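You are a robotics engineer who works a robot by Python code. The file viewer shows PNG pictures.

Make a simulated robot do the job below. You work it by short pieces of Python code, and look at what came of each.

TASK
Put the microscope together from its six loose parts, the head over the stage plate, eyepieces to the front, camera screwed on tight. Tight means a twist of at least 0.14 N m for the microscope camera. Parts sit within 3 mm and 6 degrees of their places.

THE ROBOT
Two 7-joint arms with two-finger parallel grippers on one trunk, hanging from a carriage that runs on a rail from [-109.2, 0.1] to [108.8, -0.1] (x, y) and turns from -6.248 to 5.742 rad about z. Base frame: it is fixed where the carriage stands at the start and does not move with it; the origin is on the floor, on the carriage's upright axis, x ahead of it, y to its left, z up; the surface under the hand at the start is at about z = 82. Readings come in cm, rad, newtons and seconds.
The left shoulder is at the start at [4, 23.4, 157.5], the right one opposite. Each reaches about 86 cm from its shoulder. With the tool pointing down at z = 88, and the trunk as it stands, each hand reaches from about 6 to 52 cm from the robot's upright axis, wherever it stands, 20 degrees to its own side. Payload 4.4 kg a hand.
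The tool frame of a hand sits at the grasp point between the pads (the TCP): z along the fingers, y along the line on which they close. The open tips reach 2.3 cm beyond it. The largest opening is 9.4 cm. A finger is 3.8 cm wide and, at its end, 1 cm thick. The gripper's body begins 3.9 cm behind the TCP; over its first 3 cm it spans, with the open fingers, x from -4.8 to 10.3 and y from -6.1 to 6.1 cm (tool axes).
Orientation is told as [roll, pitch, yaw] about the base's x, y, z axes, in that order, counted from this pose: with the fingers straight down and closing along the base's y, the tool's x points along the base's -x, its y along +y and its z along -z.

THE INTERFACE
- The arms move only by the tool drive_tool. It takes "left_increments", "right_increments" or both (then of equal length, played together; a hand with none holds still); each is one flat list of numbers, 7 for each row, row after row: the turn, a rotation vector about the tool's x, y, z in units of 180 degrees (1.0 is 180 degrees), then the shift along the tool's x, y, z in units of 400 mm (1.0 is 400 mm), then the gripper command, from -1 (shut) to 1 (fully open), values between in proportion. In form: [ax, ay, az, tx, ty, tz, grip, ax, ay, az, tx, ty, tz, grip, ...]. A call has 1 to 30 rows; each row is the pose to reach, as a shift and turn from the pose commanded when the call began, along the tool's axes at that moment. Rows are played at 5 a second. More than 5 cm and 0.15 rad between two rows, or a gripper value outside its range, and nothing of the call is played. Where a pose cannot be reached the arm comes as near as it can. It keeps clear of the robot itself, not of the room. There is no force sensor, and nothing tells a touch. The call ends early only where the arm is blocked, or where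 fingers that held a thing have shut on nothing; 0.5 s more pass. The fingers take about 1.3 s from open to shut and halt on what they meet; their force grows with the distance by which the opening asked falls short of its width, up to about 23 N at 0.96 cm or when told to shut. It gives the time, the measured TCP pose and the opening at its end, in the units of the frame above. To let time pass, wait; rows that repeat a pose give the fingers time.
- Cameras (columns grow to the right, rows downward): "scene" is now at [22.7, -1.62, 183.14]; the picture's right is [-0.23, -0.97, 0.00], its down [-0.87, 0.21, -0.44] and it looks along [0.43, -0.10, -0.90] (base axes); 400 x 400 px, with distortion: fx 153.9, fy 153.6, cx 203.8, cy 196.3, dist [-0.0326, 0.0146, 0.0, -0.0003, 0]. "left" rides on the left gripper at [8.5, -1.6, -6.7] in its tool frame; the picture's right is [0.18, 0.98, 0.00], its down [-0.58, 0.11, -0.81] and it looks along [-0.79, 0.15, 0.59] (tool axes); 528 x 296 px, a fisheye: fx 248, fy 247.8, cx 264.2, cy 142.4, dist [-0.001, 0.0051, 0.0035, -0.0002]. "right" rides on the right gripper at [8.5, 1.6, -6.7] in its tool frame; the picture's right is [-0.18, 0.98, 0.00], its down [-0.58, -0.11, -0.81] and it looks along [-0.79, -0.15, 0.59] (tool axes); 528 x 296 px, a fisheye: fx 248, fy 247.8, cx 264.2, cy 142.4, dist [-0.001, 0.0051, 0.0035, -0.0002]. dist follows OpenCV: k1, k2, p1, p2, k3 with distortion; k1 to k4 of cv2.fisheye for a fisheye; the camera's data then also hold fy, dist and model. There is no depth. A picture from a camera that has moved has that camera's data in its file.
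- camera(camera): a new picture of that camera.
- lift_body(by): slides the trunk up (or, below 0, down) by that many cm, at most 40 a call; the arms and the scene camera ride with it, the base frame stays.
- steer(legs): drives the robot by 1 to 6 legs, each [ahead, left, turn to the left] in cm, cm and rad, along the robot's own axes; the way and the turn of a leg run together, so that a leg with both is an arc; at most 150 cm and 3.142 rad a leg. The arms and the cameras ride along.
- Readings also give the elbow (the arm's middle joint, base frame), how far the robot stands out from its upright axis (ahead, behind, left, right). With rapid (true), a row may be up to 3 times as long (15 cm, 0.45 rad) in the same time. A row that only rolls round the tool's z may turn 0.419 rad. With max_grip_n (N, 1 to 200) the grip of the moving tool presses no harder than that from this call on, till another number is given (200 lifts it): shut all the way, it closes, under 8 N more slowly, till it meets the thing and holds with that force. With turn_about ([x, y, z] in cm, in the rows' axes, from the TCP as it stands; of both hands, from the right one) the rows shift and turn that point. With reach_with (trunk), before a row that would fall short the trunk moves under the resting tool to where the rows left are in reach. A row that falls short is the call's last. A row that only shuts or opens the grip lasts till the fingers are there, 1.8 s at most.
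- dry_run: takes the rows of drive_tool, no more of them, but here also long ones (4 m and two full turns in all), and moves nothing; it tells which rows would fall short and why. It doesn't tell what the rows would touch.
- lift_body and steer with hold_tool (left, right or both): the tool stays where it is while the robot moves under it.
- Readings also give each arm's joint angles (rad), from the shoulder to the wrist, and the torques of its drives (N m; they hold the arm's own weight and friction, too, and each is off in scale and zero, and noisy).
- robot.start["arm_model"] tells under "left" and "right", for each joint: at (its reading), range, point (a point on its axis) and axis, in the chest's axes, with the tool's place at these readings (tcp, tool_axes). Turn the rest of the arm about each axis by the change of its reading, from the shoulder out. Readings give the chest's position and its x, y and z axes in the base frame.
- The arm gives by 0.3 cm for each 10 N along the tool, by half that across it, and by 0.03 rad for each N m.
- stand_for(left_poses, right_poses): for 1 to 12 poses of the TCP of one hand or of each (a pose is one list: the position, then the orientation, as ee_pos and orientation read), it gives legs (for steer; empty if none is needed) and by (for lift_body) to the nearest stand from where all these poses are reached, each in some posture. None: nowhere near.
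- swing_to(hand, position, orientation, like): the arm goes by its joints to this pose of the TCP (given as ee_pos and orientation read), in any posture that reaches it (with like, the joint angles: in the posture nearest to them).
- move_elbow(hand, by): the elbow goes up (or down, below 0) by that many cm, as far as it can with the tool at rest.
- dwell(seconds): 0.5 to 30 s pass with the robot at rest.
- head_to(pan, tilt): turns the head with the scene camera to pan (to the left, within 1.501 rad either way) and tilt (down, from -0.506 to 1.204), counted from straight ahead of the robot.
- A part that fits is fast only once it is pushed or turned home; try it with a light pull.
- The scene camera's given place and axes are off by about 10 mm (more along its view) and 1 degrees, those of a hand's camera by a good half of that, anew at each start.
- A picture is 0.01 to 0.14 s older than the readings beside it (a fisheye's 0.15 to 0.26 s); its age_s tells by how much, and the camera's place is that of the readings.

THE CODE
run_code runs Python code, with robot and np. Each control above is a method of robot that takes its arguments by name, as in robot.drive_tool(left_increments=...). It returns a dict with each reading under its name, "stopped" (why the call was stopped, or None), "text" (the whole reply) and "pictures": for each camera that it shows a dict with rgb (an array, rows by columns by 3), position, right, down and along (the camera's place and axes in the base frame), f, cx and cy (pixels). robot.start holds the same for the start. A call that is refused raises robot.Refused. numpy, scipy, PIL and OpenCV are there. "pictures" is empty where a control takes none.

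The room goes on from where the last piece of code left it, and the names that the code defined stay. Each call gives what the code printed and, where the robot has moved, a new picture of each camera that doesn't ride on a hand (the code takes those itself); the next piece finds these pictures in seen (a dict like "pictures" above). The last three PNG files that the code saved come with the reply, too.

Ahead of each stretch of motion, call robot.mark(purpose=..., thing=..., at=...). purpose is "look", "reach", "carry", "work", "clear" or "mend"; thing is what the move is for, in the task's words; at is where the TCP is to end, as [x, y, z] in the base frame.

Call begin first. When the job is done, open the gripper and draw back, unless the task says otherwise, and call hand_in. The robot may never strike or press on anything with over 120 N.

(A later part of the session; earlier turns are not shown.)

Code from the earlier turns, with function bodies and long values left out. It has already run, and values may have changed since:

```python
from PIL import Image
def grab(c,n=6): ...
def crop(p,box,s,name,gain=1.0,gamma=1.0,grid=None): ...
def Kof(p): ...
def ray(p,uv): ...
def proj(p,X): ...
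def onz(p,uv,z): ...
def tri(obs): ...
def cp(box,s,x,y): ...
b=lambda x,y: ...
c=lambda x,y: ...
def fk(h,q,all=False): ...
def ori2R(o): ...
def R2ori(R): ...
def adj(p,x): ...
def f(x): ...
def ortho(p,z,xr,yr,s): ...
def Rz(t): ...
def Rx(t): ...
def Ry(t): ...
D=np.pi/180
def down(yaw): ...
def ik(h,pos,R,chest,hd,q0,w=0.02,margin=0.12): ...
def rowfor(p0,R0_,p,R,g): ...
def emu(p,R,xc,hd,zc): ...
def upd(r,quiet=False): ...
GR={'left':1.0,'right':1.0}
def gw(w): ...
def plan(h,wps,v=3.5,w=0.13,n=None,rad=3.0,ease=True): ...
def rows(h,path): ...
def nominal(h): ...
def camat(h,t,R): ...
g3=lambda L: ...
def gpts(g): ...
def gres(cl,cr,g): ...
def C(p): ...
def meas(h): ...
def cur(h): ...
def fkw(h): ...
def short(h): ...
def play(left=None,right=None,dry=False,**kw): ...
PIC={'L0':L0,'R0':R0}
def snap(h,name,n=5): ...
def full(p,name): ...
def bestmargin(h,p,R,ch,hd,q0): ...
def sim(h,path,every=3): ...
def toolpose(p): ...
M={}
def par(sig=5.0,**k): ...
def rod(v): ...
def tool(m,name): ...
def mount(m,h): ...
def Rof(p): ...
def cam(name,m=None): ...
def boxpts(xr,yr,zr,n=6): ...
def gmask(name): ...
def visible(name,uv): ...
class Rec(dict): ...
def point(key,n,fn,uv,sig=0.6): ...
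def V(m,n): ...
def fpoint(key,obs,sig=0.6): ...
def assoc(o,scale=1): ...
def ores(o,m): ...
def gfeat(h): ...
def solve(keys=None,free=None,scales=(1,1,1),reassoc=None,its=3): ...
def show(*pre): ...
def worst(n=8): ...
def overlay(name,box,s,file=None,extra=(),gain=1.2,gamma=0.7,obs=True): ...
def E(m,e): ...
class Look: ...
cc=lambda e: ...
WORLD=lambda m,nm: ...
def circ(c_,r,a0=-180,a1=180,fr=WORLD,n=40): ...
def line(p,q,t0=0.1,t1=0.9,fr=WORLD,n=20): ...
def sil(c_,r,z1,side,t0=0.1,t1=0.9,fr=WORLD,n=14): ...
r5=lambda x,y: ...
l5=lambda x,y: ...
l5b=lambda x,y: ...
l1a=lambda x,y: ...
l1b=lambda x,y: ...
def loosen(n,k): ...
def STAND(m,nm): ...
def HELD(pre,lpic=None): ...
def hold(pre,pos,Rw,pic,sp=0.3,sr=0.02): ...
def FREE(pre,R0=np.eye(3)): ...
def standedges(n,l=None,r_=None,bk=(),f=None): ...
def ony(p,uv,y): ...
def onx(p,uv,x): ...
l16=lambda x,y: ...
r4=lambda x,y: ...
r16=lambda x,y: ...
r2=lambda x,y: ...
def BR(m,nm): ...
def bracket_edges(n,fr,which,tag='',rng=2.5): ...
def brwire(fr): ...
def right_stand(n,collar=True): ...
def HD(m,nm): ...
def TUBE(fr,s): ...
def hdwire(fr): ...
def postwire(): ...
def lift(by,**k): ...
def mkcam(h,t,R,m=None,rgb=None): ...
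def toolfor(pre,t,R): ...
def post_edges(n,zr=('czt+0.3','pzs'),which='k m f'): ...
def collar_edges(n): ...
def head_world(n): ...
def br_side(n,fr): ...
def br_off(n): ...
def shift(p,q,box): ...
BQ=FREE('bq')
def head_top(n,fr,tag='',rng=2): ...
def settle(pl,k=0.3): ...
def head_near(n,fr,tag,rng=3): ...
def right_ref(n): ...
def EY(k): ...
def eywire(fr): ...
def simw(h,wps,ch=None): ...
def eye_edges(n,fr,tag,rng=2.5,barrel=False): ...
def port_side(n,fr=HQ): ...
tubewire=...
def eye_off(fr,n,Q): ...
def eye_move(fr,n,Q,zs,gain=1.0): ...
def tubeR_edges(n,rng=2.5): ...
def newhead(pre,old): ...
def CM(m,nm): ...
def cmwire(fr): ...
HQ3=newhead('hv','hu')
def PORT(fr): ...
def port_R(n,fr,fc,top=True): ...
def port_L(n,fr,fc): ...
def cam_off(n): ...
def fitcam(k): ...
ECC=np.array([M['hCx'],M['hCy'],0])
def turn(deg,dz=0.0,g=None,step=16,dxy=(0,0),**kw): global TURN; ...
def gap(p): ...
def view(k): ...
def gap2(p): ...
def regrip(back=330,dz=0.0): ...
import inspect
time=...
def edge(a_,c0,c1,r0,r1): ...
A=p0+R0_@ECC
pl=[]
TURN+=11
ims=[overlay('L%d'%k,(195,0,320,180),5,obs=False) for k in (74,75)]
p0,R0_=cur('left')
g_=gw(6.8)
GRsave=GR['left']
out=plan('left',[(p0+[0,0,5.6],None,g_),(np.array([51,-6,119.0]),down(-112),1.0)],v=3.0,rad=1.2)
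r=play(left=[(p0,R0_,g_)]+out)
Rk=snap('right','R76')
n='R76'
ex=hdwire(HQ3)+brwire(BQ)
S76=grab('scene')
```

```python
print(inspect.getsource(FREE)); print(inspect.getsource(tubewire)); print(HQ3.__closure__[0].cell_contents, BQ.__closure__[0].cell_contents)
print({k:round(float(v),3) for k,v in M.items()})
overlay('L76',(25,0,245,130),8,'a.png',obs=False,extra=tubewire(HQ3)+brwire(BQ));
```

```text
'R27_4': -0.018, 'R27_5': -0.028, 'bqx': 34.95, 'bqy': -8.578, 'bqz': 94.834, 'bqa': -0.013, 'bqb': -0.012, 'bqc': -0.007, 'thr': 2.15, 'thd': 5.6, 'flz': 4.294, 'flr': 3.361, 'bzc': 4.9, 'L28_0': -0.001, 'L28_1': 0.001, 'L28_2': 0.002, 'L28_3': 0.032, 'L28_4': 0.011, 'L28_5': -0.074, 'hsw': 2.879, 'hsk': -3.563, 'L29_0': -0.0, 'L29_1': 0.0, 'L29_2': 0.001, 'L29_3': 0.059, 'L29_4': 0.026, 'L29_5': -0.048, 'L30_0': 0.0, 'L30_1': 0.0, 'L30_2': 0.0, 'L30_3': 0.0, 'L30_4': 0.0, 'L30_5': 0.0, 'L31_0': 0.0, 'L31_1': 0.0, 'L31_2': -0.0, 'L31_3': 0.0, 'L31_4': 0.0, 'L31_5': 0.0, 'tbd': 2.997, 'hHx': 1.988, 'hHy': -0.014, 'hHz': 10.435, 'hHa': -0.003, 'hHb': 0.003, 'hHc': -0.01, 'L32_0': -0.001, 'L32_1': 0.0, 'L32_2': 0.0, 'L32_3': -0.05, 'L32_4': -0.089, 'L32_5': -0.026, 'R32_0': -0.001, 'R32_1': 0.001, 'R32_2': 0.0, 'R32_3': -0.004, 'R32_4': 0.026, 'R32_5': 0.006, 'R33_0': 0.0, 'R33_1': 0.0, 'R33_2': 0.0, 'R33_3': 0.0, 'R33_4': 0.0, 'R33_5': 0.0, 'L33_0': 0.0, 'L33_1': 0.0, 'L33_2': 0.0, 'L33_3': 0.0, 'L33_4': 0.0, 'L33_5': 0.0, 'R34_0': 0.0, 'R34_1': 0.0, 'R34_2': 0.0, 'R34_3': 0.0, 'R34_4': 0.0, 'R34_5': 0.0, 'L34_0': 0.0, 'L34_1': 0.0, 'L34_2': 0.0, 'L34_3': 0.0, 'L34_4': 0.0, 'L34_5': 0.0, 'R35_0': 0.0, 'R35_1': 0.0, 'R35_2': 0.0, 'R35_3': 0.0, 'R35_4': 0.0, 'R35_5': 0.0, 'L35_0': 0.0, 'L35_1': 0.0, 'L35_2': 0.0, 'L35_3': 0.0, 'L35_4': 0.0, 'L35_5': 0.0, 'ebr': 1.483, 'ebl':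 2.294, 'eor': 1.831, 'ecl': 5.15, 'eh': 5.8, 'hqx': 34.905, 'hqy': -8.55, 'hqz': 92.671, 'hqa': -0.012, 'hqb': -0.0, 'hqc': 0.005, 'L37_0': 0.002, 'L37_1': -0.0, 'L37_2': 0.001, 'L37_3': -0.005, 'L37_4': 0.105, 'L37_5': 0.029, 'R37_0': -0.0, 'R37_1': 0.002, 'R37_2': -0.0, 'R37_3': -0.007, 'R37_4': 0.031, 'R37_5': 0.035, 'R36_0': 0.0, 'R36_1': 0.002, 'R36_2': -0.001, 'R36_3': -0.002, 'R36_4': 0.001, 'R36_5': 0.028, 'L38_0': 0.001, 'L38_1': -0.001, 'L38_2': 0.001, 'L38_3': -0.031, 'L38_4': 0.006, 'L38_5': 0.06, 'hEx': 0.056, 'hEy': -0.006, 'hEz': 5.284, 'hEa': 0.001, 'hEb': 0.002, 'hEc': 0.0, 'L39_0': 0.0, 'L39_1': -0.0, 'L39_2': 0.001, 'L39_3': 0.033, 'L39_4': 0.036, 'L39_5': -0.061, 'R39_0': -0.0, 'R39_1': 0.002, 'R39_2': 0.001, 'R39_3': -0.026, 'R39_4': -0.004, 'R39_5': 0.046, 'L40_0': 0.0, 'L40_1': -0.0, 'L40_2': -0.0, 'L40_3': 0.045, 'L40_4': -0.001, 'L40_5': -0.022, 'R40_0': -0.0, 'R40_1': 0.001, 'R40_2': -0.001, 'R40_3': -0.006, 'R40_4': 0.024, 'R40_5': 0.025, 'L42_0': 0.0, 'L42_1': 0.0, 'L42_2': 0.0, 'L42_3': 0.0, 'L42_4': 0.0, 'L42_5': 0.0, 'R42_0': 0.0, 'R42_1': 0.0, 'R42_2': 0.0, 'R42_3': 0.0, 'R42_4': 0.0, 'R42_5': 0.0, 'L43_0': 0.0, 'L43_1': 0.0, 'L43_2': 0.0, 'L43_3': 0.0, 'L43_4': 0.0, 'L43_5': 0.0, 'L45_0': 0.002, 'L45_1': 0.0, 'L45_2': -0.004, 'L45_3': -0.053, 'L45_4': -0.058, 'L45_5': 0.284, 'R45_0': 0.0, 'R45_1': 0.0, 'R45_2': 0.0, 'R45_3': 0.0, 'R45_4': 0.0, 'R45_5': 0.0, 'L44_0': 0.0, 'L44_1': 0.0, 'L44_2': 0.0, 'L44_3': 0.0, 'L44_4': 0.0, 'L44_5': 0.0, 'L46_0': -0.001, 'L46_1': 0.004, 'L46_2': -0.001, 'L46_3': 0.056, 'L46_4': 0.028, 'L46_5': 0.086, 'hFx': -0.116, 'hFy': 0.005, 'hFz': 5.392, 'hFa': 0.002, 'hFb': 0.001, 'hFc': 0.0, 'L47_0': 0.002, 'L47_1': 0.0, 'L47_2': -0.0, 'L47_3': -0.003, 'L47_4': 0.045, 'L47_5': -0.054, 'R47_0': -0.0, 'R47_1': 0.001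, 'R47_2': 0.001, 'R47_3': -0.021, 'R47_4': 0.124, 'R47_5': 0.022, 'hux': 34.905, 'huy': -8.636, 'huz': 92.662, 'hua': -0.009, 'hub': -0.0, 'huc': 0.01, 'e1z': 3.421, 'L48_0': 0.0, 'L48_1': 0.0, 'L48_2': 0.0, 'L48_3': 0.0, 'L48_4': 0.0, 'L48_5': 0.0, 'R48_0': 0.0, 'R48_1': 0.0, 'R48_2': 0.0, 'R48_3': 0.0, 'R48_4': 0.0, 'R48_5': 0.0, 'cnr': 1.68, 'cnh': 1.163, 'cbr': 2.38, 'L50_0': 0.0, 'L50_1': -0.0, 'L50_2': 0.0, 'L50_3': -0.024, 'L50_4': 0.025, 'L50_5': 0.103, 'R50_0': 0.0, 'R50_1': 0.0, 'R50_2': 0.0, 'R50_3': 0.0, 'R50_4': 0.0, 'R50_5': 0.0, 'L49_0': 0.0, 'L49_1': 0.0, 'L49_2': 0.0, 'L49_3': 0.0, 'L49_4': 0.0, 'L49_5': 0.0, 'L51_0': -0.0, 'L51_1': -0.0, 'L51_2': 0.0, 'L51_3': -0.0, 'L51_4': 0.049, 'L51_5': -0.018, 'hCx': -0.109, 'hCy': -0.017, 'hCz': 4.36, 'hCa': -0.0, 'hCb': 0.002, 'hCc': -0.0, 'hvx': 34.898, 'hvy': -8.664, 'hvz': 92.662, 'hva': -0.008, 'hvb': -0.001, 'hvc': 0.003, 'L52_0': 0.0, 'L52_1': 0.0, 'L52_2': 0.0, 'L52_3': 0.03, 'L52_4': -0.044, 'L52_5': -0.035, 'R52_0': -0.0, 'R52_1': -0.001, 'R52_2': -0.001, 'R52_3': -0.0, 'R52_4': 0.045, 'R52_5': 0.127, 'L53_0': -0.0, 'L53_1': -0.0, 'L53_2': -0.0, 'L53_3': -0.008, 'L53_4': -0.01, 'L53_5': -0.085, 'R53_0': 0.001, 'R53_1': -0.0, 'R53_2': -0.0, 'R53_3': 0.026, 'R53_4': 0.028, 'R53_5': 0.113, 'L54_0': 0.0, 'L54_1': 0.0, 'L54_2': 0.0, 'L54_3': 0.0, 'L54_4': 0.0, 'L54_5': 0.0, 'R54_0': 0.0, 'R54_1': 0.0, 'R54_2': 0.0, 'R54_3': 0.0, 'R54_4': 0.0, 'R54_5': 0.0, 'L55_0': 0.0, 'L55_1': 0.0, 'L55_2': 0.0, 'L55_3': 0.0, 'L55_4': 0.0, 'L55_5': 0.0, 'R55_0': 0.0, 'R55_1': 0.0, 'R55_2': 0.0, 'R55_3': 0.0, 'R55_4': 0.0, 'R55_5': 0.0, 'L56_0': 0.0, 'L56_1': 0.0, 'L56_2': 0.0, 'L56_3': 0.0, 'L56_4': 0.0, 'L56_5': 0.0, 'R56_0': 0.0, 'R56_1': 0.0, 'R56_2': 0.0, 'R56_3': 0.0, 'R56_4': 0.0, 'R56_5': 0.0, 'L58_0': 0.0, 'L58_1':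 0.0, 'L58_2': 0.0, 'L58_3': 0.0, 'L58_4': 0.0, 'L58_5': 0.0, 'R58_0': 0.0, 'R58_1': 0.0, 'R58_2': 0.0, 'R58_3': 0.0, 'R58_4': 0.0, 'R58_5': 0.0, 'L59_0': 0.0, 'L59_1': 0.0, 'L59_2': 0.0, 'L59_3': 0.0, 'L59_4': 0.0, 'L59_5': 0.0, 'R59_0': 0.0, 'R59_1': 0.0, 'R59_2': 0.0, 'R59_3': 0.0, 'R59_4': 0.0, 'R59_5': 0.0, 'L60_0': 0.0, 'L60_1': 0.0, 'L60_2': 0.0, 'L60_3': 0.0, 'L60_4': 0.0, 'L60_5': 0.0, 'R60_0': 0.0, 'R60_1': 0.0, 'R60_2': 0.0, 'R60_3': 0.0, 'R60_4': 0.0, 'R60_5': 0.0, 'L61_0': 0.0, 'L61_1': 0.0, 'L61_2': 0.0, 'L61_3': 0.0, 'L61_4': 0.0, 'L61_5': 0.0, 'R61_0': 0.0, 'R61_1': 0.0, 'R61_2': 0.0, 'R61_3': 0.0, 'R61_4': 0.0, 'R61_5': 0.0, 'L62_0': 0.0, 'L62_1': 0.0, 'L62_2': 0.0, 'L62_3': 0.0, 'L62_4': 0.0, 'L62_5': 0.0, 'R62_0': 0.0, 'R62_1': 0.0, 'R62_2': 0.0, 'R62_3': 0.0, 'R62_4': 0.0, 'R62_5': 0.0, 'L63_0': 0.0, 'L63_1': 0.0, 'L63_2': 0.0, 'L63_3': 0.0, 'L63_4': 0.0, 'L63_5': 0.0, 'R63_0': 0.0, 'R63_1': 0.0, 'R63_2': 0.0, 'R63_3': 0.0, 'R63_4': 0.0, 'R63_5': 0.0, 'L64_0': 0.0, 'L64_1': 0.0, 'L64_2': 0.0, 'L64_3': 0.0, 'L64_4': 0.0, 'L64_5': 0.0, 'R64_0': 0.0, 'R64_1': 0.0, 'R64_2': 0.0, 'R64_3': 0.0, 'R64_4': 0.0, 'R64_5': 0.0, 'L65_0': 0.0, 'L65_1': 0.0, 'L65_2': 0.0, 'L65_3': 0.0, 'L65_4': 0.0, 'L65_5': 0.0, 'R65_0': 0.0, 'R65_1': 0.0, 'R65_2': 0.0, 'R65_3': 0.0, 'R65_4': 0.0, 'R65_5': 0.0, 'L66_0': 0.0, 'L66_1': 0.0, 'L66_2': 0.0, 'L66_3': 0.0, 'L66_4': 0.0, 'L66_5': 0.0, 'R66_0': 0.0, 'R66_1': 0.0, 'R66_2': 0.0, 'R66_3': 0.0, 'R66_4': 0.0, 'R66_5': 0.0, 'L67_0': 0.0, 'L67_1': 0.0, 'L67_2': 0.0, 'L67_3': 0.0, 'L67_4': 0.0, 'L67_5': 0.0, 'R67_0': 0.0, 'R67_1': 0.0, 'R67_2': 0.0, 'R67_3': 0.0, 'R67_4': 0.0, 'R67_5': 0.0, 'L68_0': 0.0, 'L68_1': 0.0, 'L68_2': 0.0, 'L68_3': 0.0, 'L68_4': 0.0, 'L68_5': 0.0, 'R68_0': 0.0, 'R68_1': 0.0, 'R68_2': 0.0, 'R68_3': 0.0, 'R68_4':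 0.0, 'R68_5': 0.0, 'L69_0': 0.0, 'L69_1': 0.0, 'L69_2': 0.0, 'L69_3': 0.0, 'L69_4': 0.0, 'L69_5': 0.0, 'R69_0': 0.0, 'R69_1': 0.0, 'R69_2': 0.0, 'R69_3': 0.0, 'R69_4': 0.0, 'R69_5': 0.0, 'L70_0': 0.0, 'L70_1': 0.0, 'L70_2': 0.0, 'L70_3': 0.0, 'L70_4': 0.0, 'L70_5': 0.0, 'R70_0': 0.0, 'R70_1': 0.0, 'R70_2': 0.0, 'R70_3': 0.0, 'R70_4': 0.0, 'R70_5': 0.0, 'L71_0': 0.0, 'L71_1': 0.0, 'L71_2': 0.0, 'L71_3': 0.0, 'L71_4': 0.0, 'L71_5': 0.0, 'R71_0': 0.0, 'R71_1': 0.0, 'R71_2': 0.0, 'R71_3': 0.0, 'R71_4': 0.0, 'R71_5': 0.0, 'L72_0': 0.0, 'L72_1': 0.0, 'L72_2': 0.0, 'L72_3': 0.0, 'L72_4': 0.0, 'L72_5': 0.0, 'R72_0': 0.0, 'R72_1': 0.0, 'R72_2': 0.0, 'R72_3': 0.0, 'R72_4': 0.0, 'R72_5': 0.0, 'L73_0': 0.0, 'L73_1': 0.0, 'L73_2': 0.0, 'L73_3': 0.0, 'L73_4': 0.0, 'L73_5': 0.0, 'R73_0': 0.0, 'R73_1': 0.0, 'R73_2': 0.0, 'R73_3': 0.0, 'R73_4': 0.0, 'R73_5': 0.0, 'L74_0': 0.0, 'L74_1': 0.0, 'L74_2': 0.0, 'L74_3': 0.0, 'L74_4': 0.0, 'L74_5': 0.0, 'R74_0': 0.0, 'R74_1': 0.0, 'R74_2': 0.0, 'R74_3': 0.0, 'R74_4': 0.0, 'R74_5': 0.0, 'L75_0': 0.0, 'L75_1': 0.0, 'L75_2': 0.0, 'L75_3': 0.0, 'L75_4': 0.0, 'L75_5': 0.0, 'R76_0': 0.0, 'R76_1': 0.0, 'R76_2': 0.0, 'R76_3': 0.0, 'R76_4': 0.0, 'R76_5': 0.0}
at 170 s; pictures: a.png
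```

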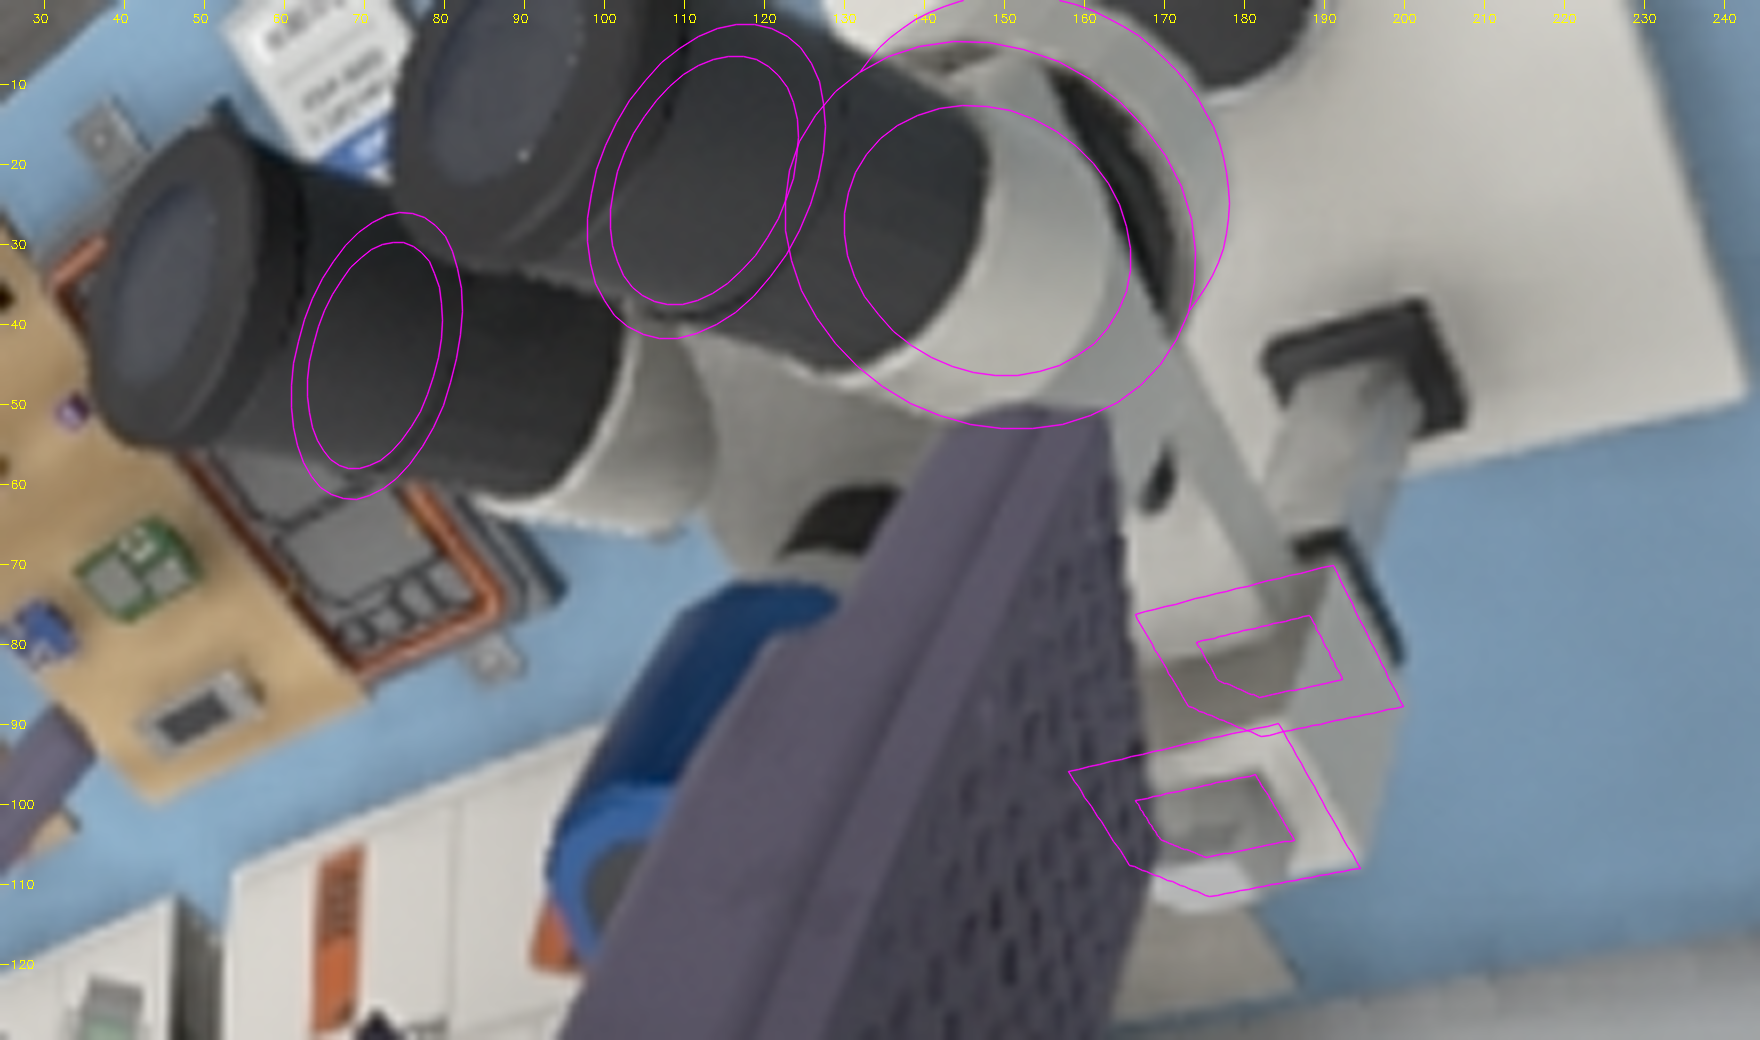

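```python
def hfr(a):
    def f(m,nm):
        t,R=HQ3(m,nm); return t,Rz(a*D)@R
    return f
def tw(fr):
    W=[]
    for s in(-1,1): W+=[circ('0,0,0','tro',-90,90,fr=TUBE(fr,s)),circ('0,0,-tbd','tro',-90,90,fr=TUBE(fr,s)),circ('0,0,e1z','eAr',fr=TUBE(fr,s)),sil('0,0,0','tro','-3',1,0,1,TUBE(fr,s)),sil('0,0,0','tro','-3',-1,0,1,TUBE(fr,s))]
    return W
ims=[overlay('L76',(28,0,168,75),7,obs=False,extra=tw(hfr(a)),gamma=0.55) for a in (0,-1,-2,-3)]
Image.fromarray(np.vstack([np.hstack(ims[:2]),np.hstack(ims[2:])])).save('a.png')
```

```text
at 170 s; pictures: a.png
```

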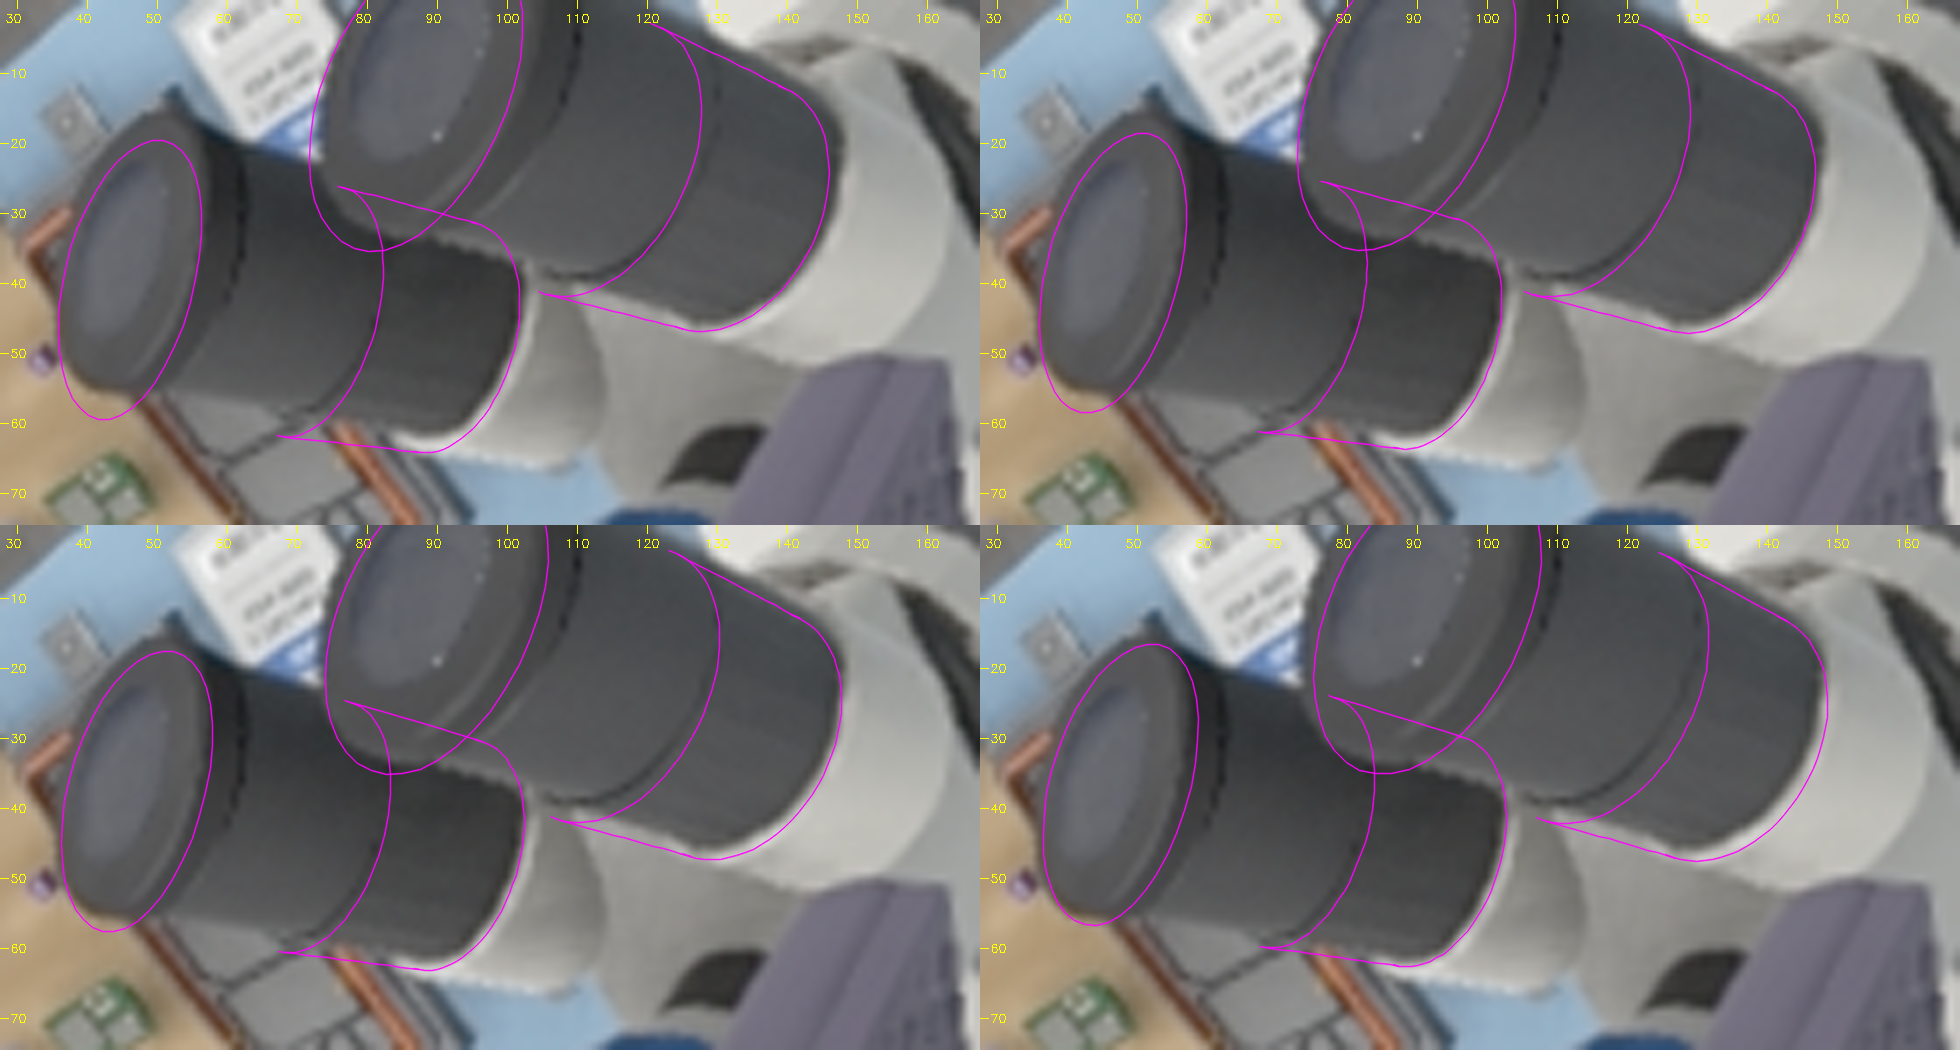

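Request:
hand_in()

```text
Handed in.
```

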